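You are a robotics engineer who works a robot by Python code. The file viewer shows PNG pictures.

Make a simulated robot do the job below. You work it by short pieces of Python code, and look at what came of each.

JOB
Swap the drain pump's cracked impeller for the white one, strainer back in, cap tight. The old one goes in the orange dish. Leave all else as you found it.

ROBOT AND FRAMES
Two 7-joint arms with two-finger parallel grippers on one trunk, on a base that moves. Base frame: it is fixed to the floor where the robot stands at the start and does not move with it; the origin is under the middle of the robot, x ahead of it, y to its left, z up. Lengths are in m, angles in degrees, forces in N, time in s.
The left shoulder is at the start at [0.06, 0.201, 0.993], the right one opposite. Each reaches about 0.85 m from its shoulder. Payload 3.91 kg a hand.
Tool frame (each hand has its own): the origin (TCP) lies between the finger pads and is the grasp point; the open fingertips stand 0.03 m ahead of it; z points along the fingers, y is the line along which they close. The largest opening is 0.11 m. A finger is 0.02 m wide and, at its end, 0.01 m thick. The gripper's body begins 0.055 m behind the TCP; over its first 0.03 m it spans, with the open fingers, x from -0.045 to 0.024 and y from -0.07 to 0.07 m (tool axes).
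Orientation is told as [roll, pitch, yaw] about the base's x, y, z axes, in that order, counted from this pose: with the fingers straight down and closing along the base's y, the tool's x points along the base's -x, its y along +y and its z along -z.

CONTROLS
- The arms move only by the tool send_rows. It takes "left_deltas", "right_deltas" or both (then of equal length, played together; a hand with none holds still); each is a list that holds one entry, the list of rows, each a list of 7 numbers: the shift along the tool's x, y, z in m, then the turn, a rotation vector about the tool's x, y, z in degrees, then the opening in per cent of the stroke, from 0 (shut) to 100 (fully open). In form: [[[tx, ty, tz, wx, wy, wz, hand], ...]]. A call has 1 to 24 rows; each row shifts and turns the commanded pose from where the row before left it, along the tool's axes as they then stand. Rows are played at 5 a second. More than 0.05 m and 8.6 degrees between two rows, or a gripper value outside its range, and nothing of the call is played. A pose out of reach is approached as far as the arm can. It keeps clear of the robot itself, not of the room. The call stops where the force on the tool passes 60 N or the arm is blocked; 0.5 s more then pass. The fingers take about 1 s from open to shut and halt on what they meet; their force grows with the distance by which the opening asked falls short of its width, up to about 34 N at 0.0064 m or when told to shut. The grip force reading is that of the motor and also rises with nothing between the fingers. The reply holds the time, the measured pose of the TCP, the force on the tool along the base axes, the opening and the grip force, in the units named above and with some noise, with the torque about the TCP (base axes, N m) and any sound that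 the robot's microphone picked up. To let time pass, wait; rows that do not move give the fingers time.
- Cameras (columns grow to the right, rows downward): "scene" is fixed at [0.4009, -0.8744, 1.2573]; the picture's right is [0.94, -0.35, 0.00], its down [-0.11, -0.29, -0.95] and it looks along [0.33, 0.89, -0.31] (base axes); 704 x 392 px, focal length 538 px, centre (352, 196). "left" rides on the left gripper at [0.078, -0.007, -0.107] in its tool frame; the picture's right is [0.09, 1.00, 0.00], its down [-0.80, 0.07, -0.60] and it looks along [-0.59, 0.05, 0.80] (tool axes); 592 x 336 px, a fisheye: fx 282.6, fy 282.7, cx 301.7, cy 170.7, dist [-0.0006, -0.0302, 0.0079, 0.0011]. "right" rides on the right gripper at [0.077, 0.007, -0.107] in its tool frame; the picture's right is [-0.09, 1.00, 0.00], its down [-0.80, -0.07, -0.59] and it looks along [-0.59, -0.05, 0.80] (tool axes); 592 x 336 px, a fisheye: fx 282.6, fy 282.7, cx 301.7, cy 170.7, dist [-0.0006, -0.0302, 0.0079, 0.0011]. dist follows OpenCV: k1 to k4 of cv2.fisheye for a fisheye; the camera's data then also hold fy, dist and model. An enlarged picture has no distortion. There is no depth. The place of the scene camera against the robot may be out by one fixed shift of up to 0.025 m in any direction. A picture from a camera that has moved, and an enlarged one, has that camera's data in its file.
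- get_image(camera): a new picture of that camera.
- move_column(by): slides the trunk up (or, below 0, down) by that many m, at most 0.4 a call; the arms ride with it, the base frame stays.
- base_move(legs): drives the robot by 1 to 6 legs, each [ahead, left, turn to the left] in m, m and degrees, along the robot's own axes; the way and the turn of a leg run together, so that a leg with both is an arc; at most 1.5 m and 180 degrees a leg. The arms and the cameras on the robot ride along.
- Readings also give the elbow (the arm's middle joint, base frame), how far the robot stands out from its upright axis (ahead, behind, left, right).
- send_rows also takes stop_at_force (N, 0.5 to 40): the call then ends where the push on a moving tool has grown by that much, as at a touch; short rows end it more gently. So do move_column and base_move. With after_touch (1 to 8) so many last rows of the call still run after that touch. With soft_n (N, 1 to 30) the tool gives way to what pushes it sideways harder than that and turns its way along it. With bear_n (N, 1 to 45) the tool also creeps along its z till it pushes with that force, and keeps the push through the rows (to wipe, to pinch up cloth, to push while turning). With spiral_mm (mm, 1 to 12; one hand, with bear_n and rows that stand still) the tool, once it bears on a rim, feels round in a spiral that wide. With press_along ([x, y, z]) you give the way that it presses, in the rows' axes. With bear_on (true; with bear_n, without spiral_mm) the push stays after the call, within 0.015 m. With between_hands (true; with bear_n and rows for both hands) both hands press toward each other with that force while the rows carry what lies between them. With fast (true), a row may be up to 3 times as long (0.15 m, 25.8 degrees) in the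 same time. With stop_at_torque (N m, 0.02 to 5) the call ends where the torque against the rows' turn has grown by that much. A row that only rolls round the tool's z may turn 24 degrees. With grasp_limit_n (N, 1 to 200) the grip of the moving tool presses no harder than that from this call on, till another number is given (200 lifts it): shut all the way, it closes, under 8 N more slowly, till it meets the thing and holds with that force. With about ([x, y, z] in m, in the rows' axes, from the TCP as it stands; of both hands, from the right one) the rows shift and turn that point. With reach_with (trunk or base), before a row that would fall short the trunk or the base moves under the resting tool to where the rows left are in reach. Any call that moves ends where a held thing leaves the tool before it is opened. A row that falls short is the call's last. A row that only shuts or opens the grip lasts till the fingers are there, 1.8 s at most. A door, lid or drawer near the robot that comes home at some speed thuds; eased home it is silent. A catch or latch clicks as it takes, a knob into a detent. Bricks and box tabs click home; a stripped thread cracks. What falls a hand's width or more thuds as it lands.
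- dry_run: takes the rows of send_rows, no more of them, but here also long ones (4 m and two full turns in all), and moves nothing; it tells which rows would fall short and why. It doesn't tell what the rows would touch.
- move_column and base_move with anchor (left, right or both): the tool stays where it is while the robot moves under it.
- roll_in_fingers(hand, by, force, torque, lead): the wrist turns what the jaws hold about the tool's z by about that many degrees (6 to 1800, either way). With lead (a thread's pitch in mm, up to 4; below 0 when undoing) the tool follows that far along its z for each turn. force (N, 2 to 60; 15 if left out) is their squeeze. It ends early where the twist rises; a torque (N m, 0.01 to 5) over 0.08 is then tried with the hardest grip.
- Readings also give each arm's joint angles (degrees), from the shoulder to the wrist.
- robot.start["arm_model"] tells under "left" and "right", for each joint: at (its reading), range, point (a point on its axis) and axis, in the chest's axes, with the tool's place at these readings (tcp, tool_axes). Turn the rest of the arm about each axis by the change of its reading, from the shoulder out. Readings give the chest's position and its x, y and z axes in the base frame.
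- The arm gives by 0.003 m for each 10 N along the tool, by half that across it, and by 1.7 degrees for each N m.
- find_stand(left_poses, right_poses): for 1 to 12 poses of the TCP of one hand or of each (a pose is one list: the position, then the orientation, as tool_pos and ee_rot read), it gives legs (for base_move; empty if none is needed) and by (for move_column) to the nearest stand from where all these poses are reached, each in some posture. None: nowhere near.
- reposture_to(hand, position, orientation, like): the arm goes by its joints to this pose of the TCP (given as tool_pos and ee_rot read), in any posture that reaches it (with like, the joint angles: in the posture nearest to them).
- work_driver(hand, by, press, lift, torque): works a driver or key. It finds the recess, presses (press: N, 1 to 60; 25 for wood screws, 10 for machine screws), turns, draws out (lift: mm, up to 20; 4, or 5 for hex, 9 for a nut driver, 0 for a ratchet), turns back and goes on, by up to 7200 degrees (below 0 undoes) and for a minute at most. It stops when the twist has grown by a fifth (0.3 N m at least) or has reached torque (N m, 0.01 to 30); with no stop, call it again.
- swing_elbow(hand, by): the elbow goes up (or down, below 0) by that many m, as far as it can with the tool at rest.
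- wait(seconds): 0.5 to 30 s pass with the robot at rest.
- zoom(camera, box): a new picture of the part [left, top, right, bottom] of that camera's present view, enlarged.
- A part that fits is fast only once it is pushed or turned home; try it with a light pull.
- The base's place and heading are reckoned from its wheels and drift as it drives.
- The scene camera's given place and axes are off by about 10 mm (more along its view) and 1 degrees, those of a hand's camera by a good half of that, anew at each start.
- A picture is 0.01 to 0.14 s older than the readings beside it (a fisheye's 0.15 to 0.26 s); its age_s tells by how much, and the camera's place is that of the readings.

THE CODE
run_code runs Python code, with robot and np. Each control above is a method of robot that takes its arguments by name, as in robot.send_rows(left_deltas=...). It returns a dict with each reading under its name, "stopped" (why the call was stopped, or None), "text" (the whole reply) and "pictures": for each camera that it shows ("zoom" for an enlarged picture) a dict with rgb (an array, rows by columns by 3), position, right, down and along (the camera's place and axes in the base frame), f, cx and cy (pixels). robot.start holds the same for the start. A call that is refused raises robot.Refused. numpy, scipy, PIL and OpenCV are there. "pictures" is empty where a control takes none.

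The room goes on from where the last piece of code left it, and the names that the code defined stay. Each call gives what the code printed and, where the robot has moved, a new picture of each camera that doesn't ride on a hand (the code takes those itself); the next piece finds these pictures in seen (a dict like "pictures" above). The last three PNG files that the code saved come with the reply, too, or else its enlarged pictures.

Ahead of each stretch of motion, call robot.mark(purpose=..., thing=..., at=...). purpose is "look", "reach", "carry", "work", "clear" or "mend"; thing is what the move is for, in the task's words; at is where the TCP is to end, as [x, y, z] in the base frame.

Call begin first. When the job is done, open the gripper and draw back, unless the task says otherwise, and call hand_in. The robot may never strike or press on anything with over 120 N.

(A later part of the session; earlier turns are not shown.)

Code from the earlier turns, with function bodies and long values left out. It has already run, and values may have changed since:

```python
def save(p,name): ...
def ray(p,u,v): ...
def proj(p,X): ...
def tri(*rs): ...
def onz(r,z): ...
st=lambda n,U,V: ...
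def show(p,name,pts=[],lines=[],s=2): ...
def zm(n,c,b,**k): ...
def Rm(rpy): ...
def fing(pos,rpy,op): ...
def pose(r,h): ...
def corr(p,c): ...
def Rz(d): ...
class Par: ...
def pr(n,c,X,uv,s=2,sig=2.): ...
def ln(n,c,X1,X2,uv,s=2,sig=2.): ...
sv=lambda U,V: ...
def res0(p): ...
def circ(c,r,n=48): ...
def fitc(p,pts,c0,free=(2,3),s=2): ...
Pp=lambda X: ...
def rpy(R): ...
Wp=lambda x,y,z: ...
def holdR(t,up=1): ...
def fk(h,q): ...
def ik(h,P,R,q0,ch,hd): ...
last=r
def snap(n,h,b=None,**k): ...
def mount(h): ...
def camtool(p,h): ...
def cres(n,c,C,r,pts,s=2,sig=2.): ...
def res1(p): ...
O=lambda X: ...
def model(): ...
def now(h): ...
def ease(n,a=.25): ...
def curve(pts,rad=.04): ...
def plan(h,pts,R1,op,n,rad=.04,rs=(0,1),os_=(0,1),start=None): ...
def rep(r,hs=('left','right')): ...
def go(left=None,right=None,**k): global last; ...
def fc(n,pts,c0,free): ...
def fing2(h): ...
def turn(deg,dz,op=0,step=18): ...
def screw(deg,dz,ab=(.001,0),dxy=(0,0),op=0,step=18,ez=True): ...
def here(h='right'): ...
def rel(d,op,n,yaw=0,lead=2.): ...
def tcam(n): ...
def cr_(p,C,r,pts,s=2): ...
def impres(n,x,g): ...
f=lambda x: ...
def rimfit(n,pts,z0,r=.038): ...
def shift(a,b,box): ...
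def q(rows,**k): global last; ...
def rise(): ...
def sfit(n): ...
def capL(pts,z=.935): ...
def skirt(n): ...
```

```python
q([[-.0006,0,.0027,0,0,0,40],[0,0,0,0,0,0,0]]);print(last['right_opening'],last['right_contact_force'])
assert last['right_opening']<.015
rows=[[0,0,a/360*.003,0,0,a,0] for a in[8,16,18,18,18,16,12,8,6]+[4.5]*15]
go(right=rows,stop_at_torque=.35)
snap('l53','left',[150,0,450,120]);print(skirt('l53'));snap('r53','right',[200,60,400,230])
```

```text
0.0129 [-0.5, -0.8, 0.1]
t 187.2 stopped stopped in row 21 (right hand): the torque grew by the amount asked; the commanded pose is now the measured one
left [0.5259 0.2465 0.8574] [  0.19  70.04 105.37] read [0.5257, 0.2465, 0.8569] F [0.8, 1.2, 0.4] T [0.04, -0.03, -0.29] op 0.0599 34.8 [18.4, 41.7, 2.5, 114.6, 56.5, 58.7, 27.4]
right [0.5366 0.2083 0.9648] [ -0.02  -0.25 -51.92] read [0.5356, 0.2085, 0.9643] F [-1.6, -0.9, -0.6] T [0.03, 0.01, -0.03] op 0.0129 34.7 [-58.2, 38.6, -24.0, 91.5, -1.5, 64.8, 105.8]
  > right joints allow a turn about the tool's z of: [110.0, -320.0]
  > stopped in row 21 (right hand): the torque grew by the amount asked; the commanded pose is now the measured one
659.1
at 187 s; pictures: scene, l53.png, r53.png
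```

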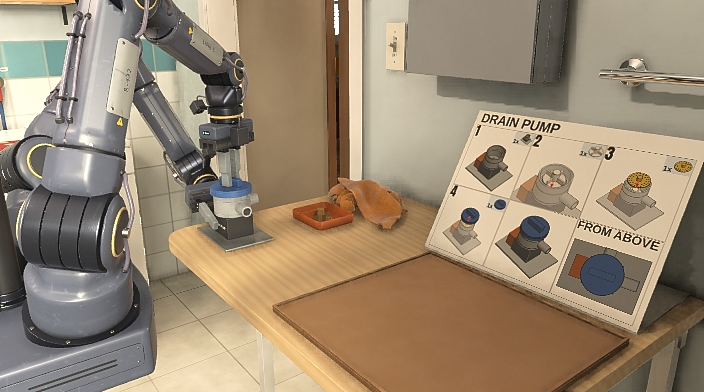

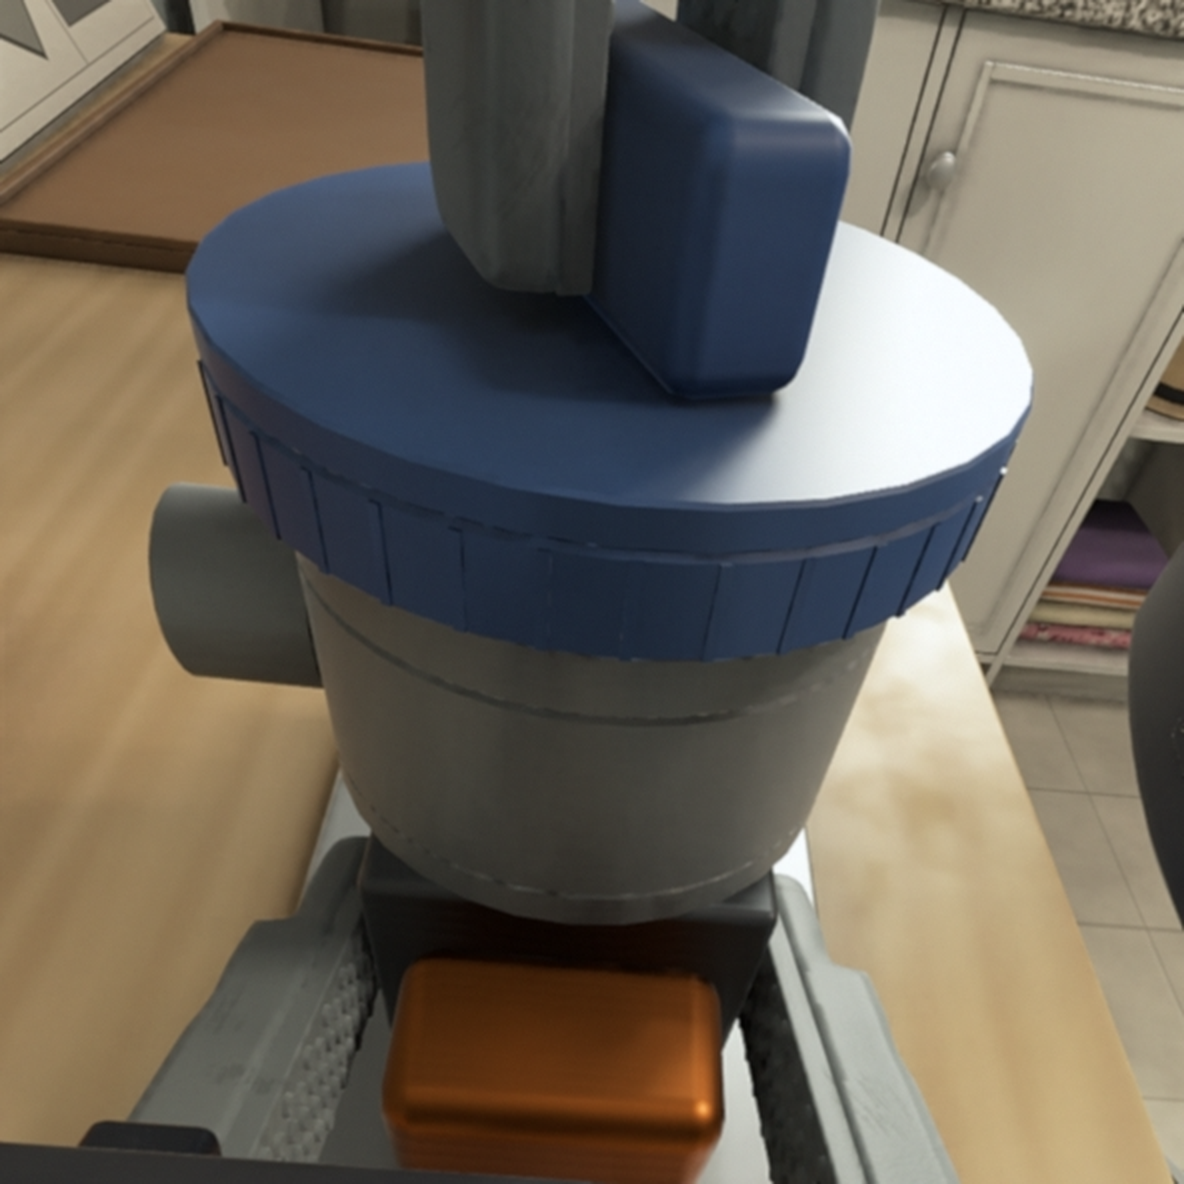

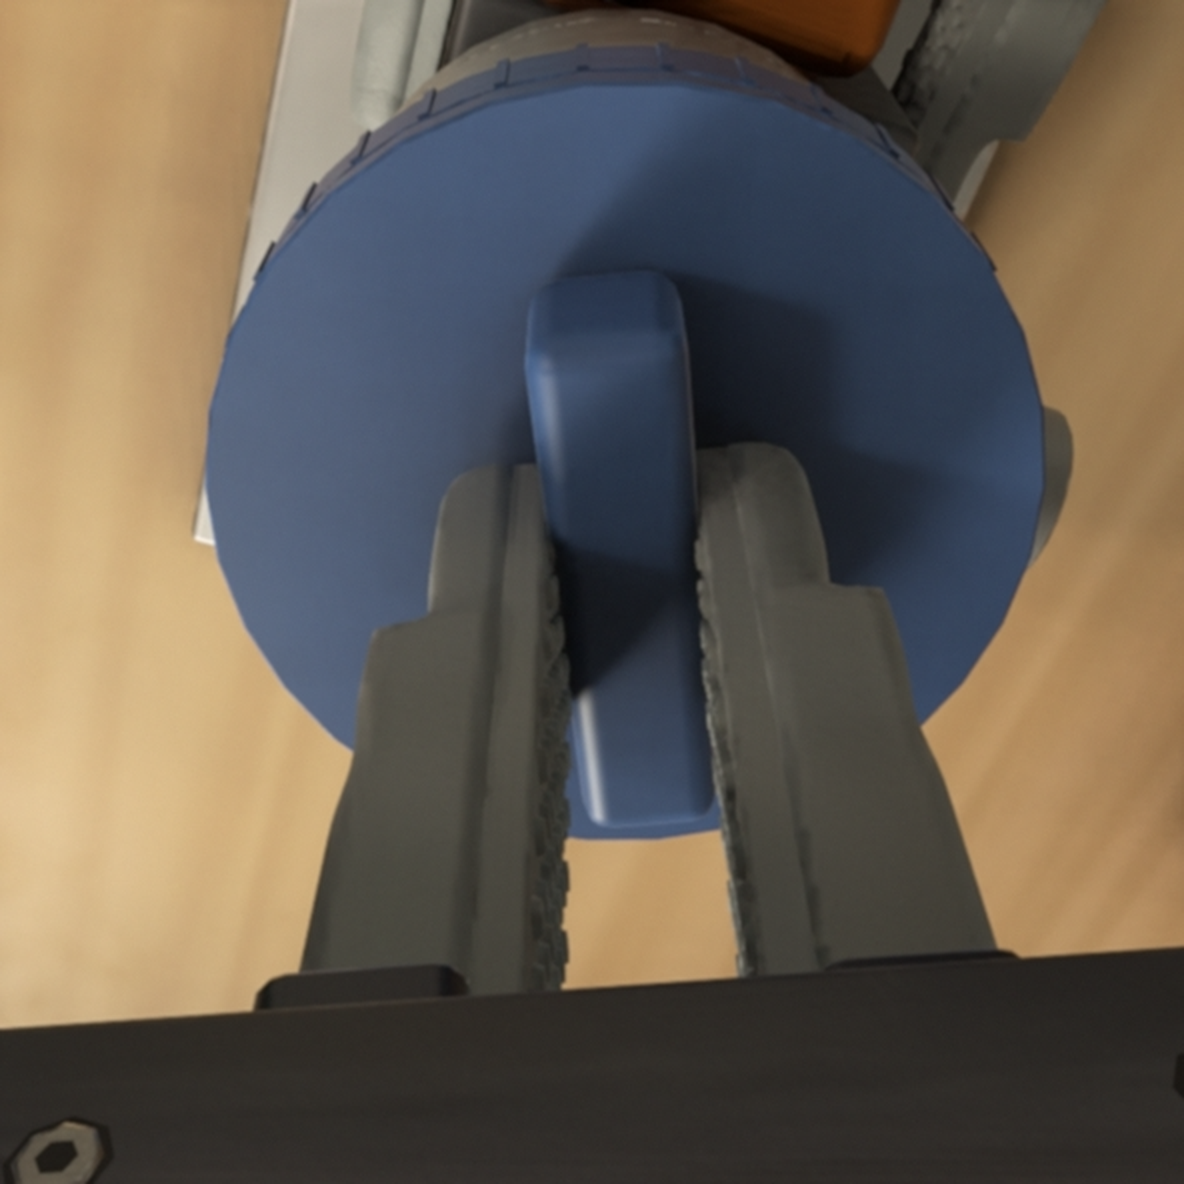

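```python
go(right=[[0,0,0,0,0,.8,0]]*10,stop_at_torque=.55)
snap('l54','left',[150,0,450,120]);print(skirt('l54'),shift('l53','l54',[420,540,860,640]),shift('l53','l54',[640,150,860,400]))
```

```text
t 188.3 stopped stopped in row 4 (right hand): the torque grew by the amount asked; the commanded pose is now the measured one
left [0.5259 0.2465 0.8574] [  0.19  70.04 105.37] read [0.5257, 0.2465, 0.8569] F [-0.9, -0.2, -0.1] T [0.05, -0.03, 0.01] op 0.0599 33.4 [18.4, 41.8, 2.5, 114.6, 56.5, 58.7, 27.4]
right [0.535  0.209  0.9632] [ -0.03  -0.3  -52.13] read [0.5356, 0.2086, 0.9643] F [-1.8, -0.6, 0.0] T [-0.01, 0.0, 0.05] op 0.013 34.2 [-58.2, 38.7, -24.0, 91.3, -1.5, 65.0, 105.8]
  > right joints allow a turn about the tool's z of: [110.0, -320.0]
  > stopped in row 4 (right hand): the torque grew by the amount asked; the commanded pose is now the measured one
659.0 [ 1.6358 -0.6378] [-0.0142  0.001 ]
at 188 s; pictures: scene, l54.png
```

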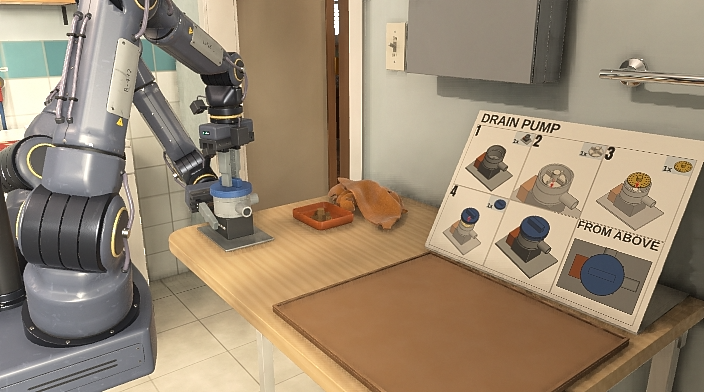

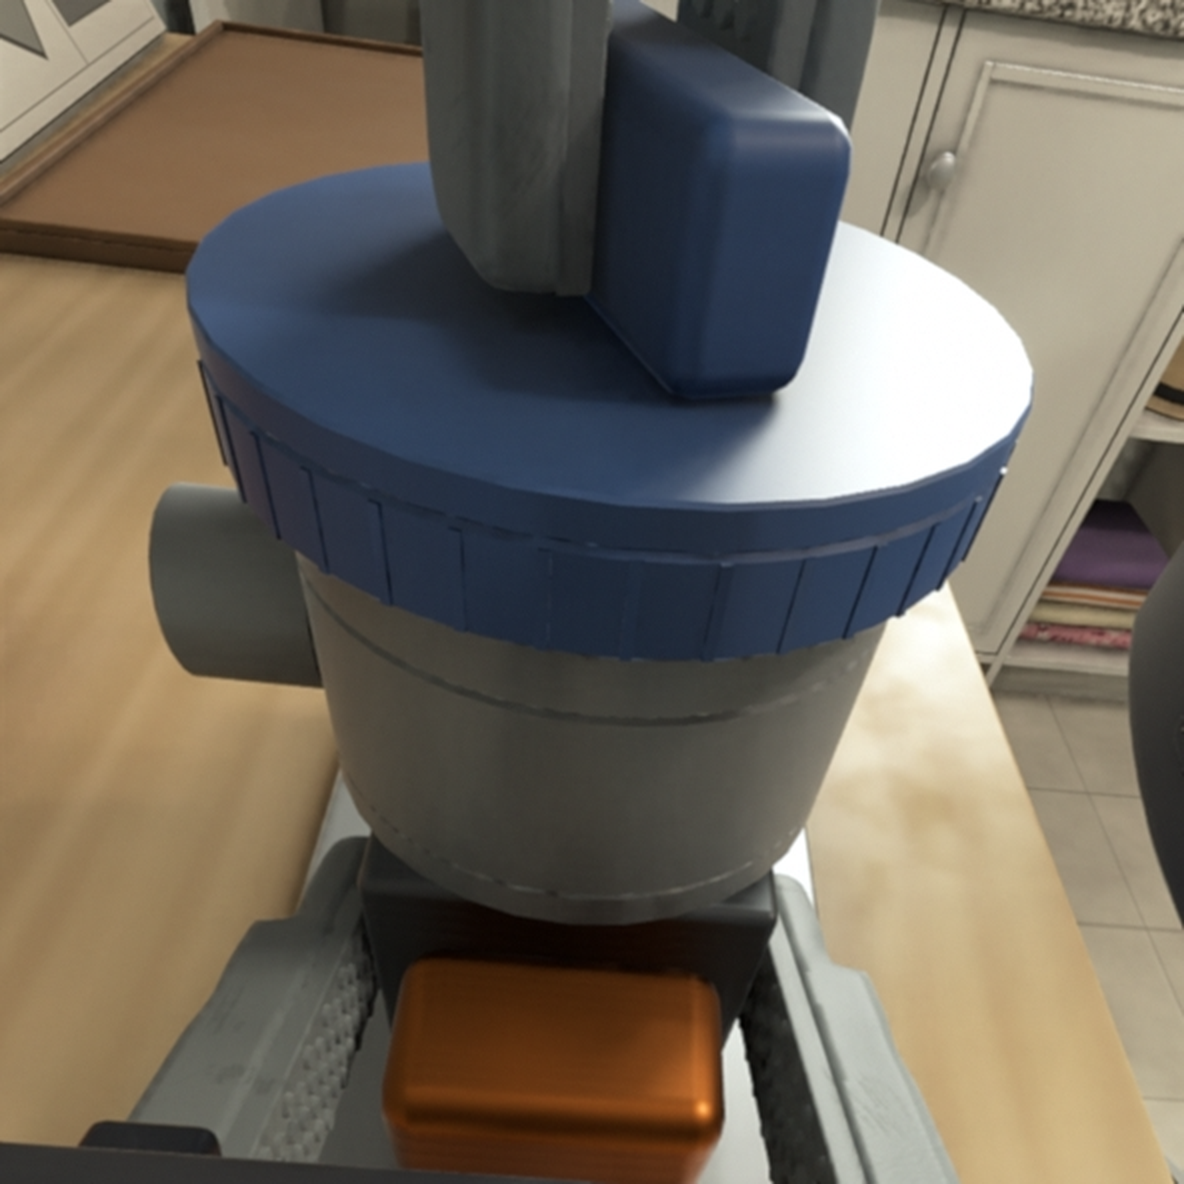

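```python
T=Wp(-.07,-.12,1.07)
robot.mark(purpose='clear',thing='cap and drain pump',at=[float(x) for x in T])
go(left=[[0,0,0,0,0,0,80]],right=[[0,0,0,0,0,0,40]])
assert last['left_opening']>.075 and last['right_opening']>.03
P,R=here();PL_,RL_=here('left')
go(left=plan('left',[PL_-.08*RL_[:,2],PL_-.13*RL_[:,2]+[0,0,.03]],RL_,100,10,os_=(.3,1),start=(PL_,RL_)),right=plan('right',[P+[0,0,.08],T],Rm([0,0,-10]),100,10,rs=(.2,1),os_=(.2,1),start=(P,R)))
snap('e1','scene',[185,165,295,260]);snap('e2','scene',[280,170,415,240]);snap('e3','left')
print(shift('pump','e1',[330,500,1020,740]),shift('dish','e2',[120,560,780,670]))
```

```text
t 189.3 stopped None
left [0.5264 0.2466 0.8576] [  0.32  70.1  105.49] read [0.5261, 0.2466, 0.8572] F [0.1, 0.8, -0.7] T [-0.01, -0.01, 0.03] op 0.088 0.0 [18.4, 41.8, 2.5, 114.5, 56.5, 58.8, 27.5]
right [0.5366 0.21   0.9648] [ -0.07  -0.32 -52.14] read [0.5361, 0.2088, 0.9646] F [0.0, -0.3, 0.4] T [-0.03, -0.02, -0.01] op 0.0441 0.0 [-58.1, 38.8, -24.0, 91.2, -1.5, 65.2, 105.8]
  > left joints allow a turn about the tool's z of: [300.0, -150.0]
  > right joints allow a turn about the tool's z of: [110.0, -320.0]
t 191.8 stopped None
left [0.4961 0.3643 0.9305] [  0.76  70.   105.66] read [0.4957, 0.364, 0.9296] F [-0.1, 0.5, -0.3] T [-0.05, -0.01, 0.02] op 0.1099 0.1 [25.8, 29.3, -4.0, 105.2, 43.8, 80.8, 38.4]
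right [0.5028 0.0738 1.0681] [ 0.32 -0.23 -9.94] read [0.5037, 0.0742, 1.0695] F [0.1, -0.1, 0.5] T [-0.01, 0.03, 0.02] op 0.1079 0.1 [-56.3, 9.5, -19.0, 102.3, -13.0, 80.7, 66.2]
  > left joints allow a turn about the tool's z of: [310.0, -140.0]
  > right joints allow a turn about the tool's z of: [110.0, -240.0]
[-2.4253  0.266 ] [0.7092 0.4515]
at 192 s; pictures: scene, e1.png, e2.png, e3.png
```

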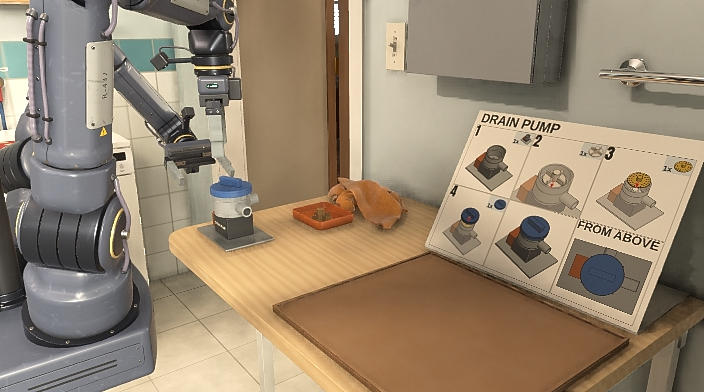

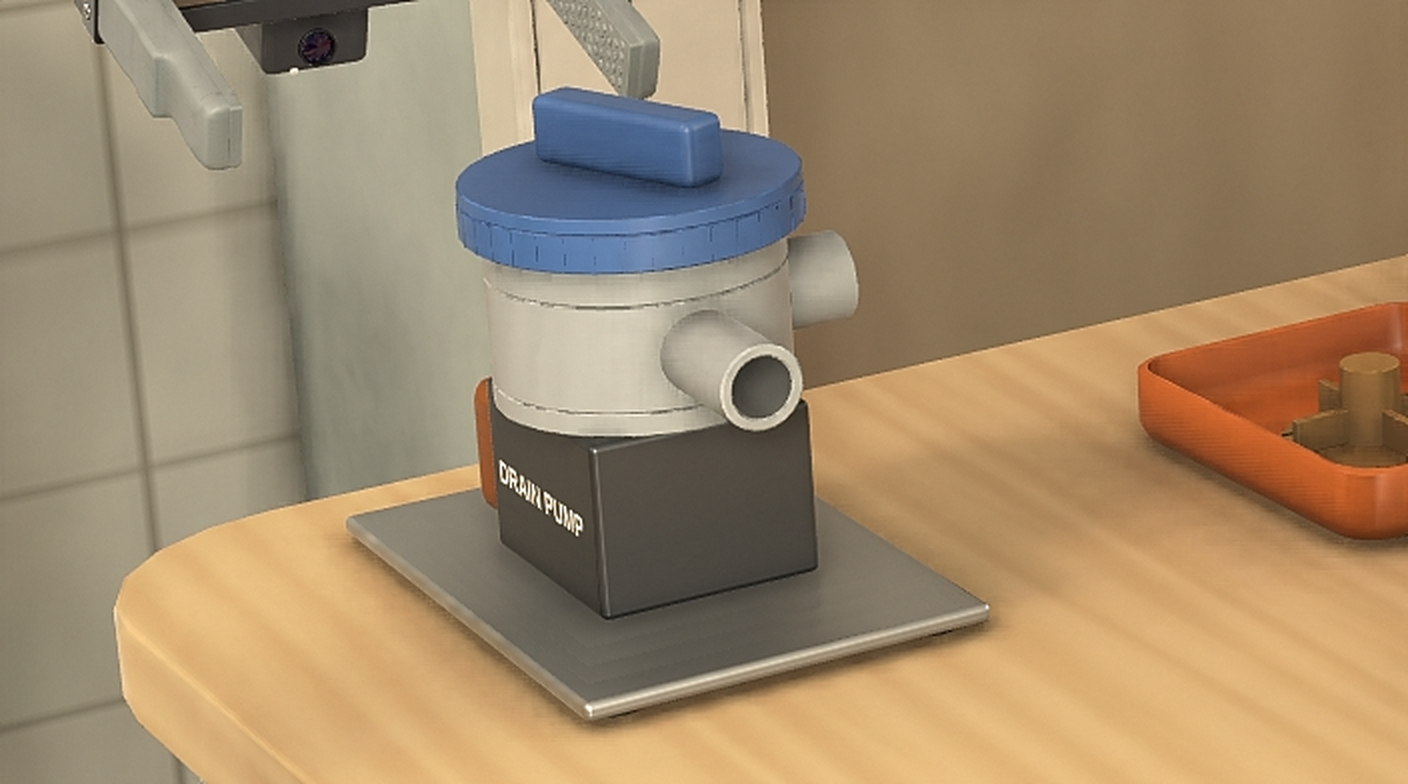

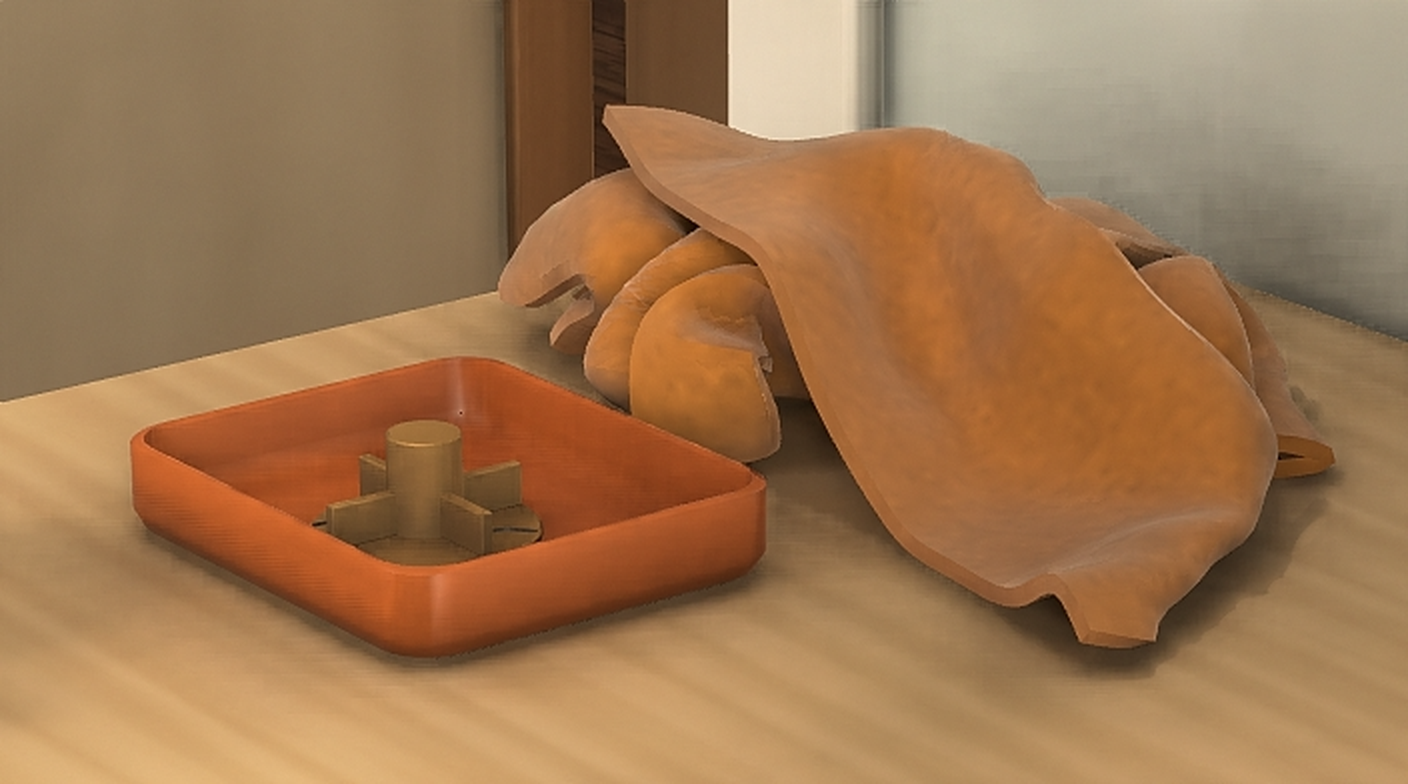

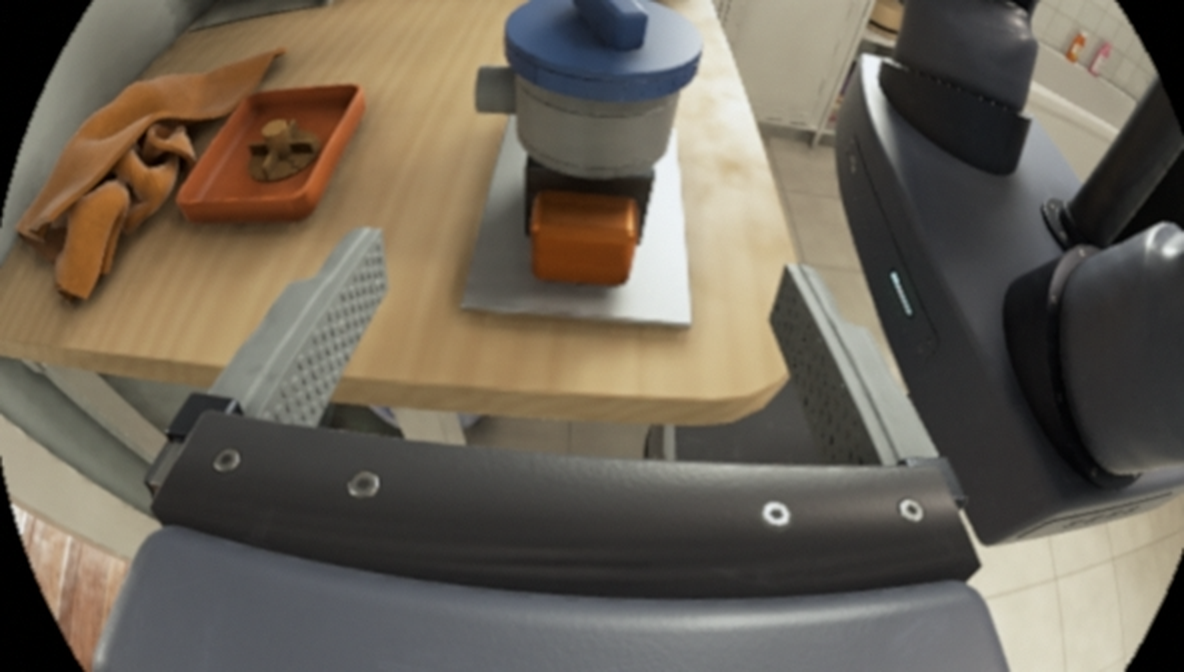

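Request:
hand_in()

```text
Handed in.
```

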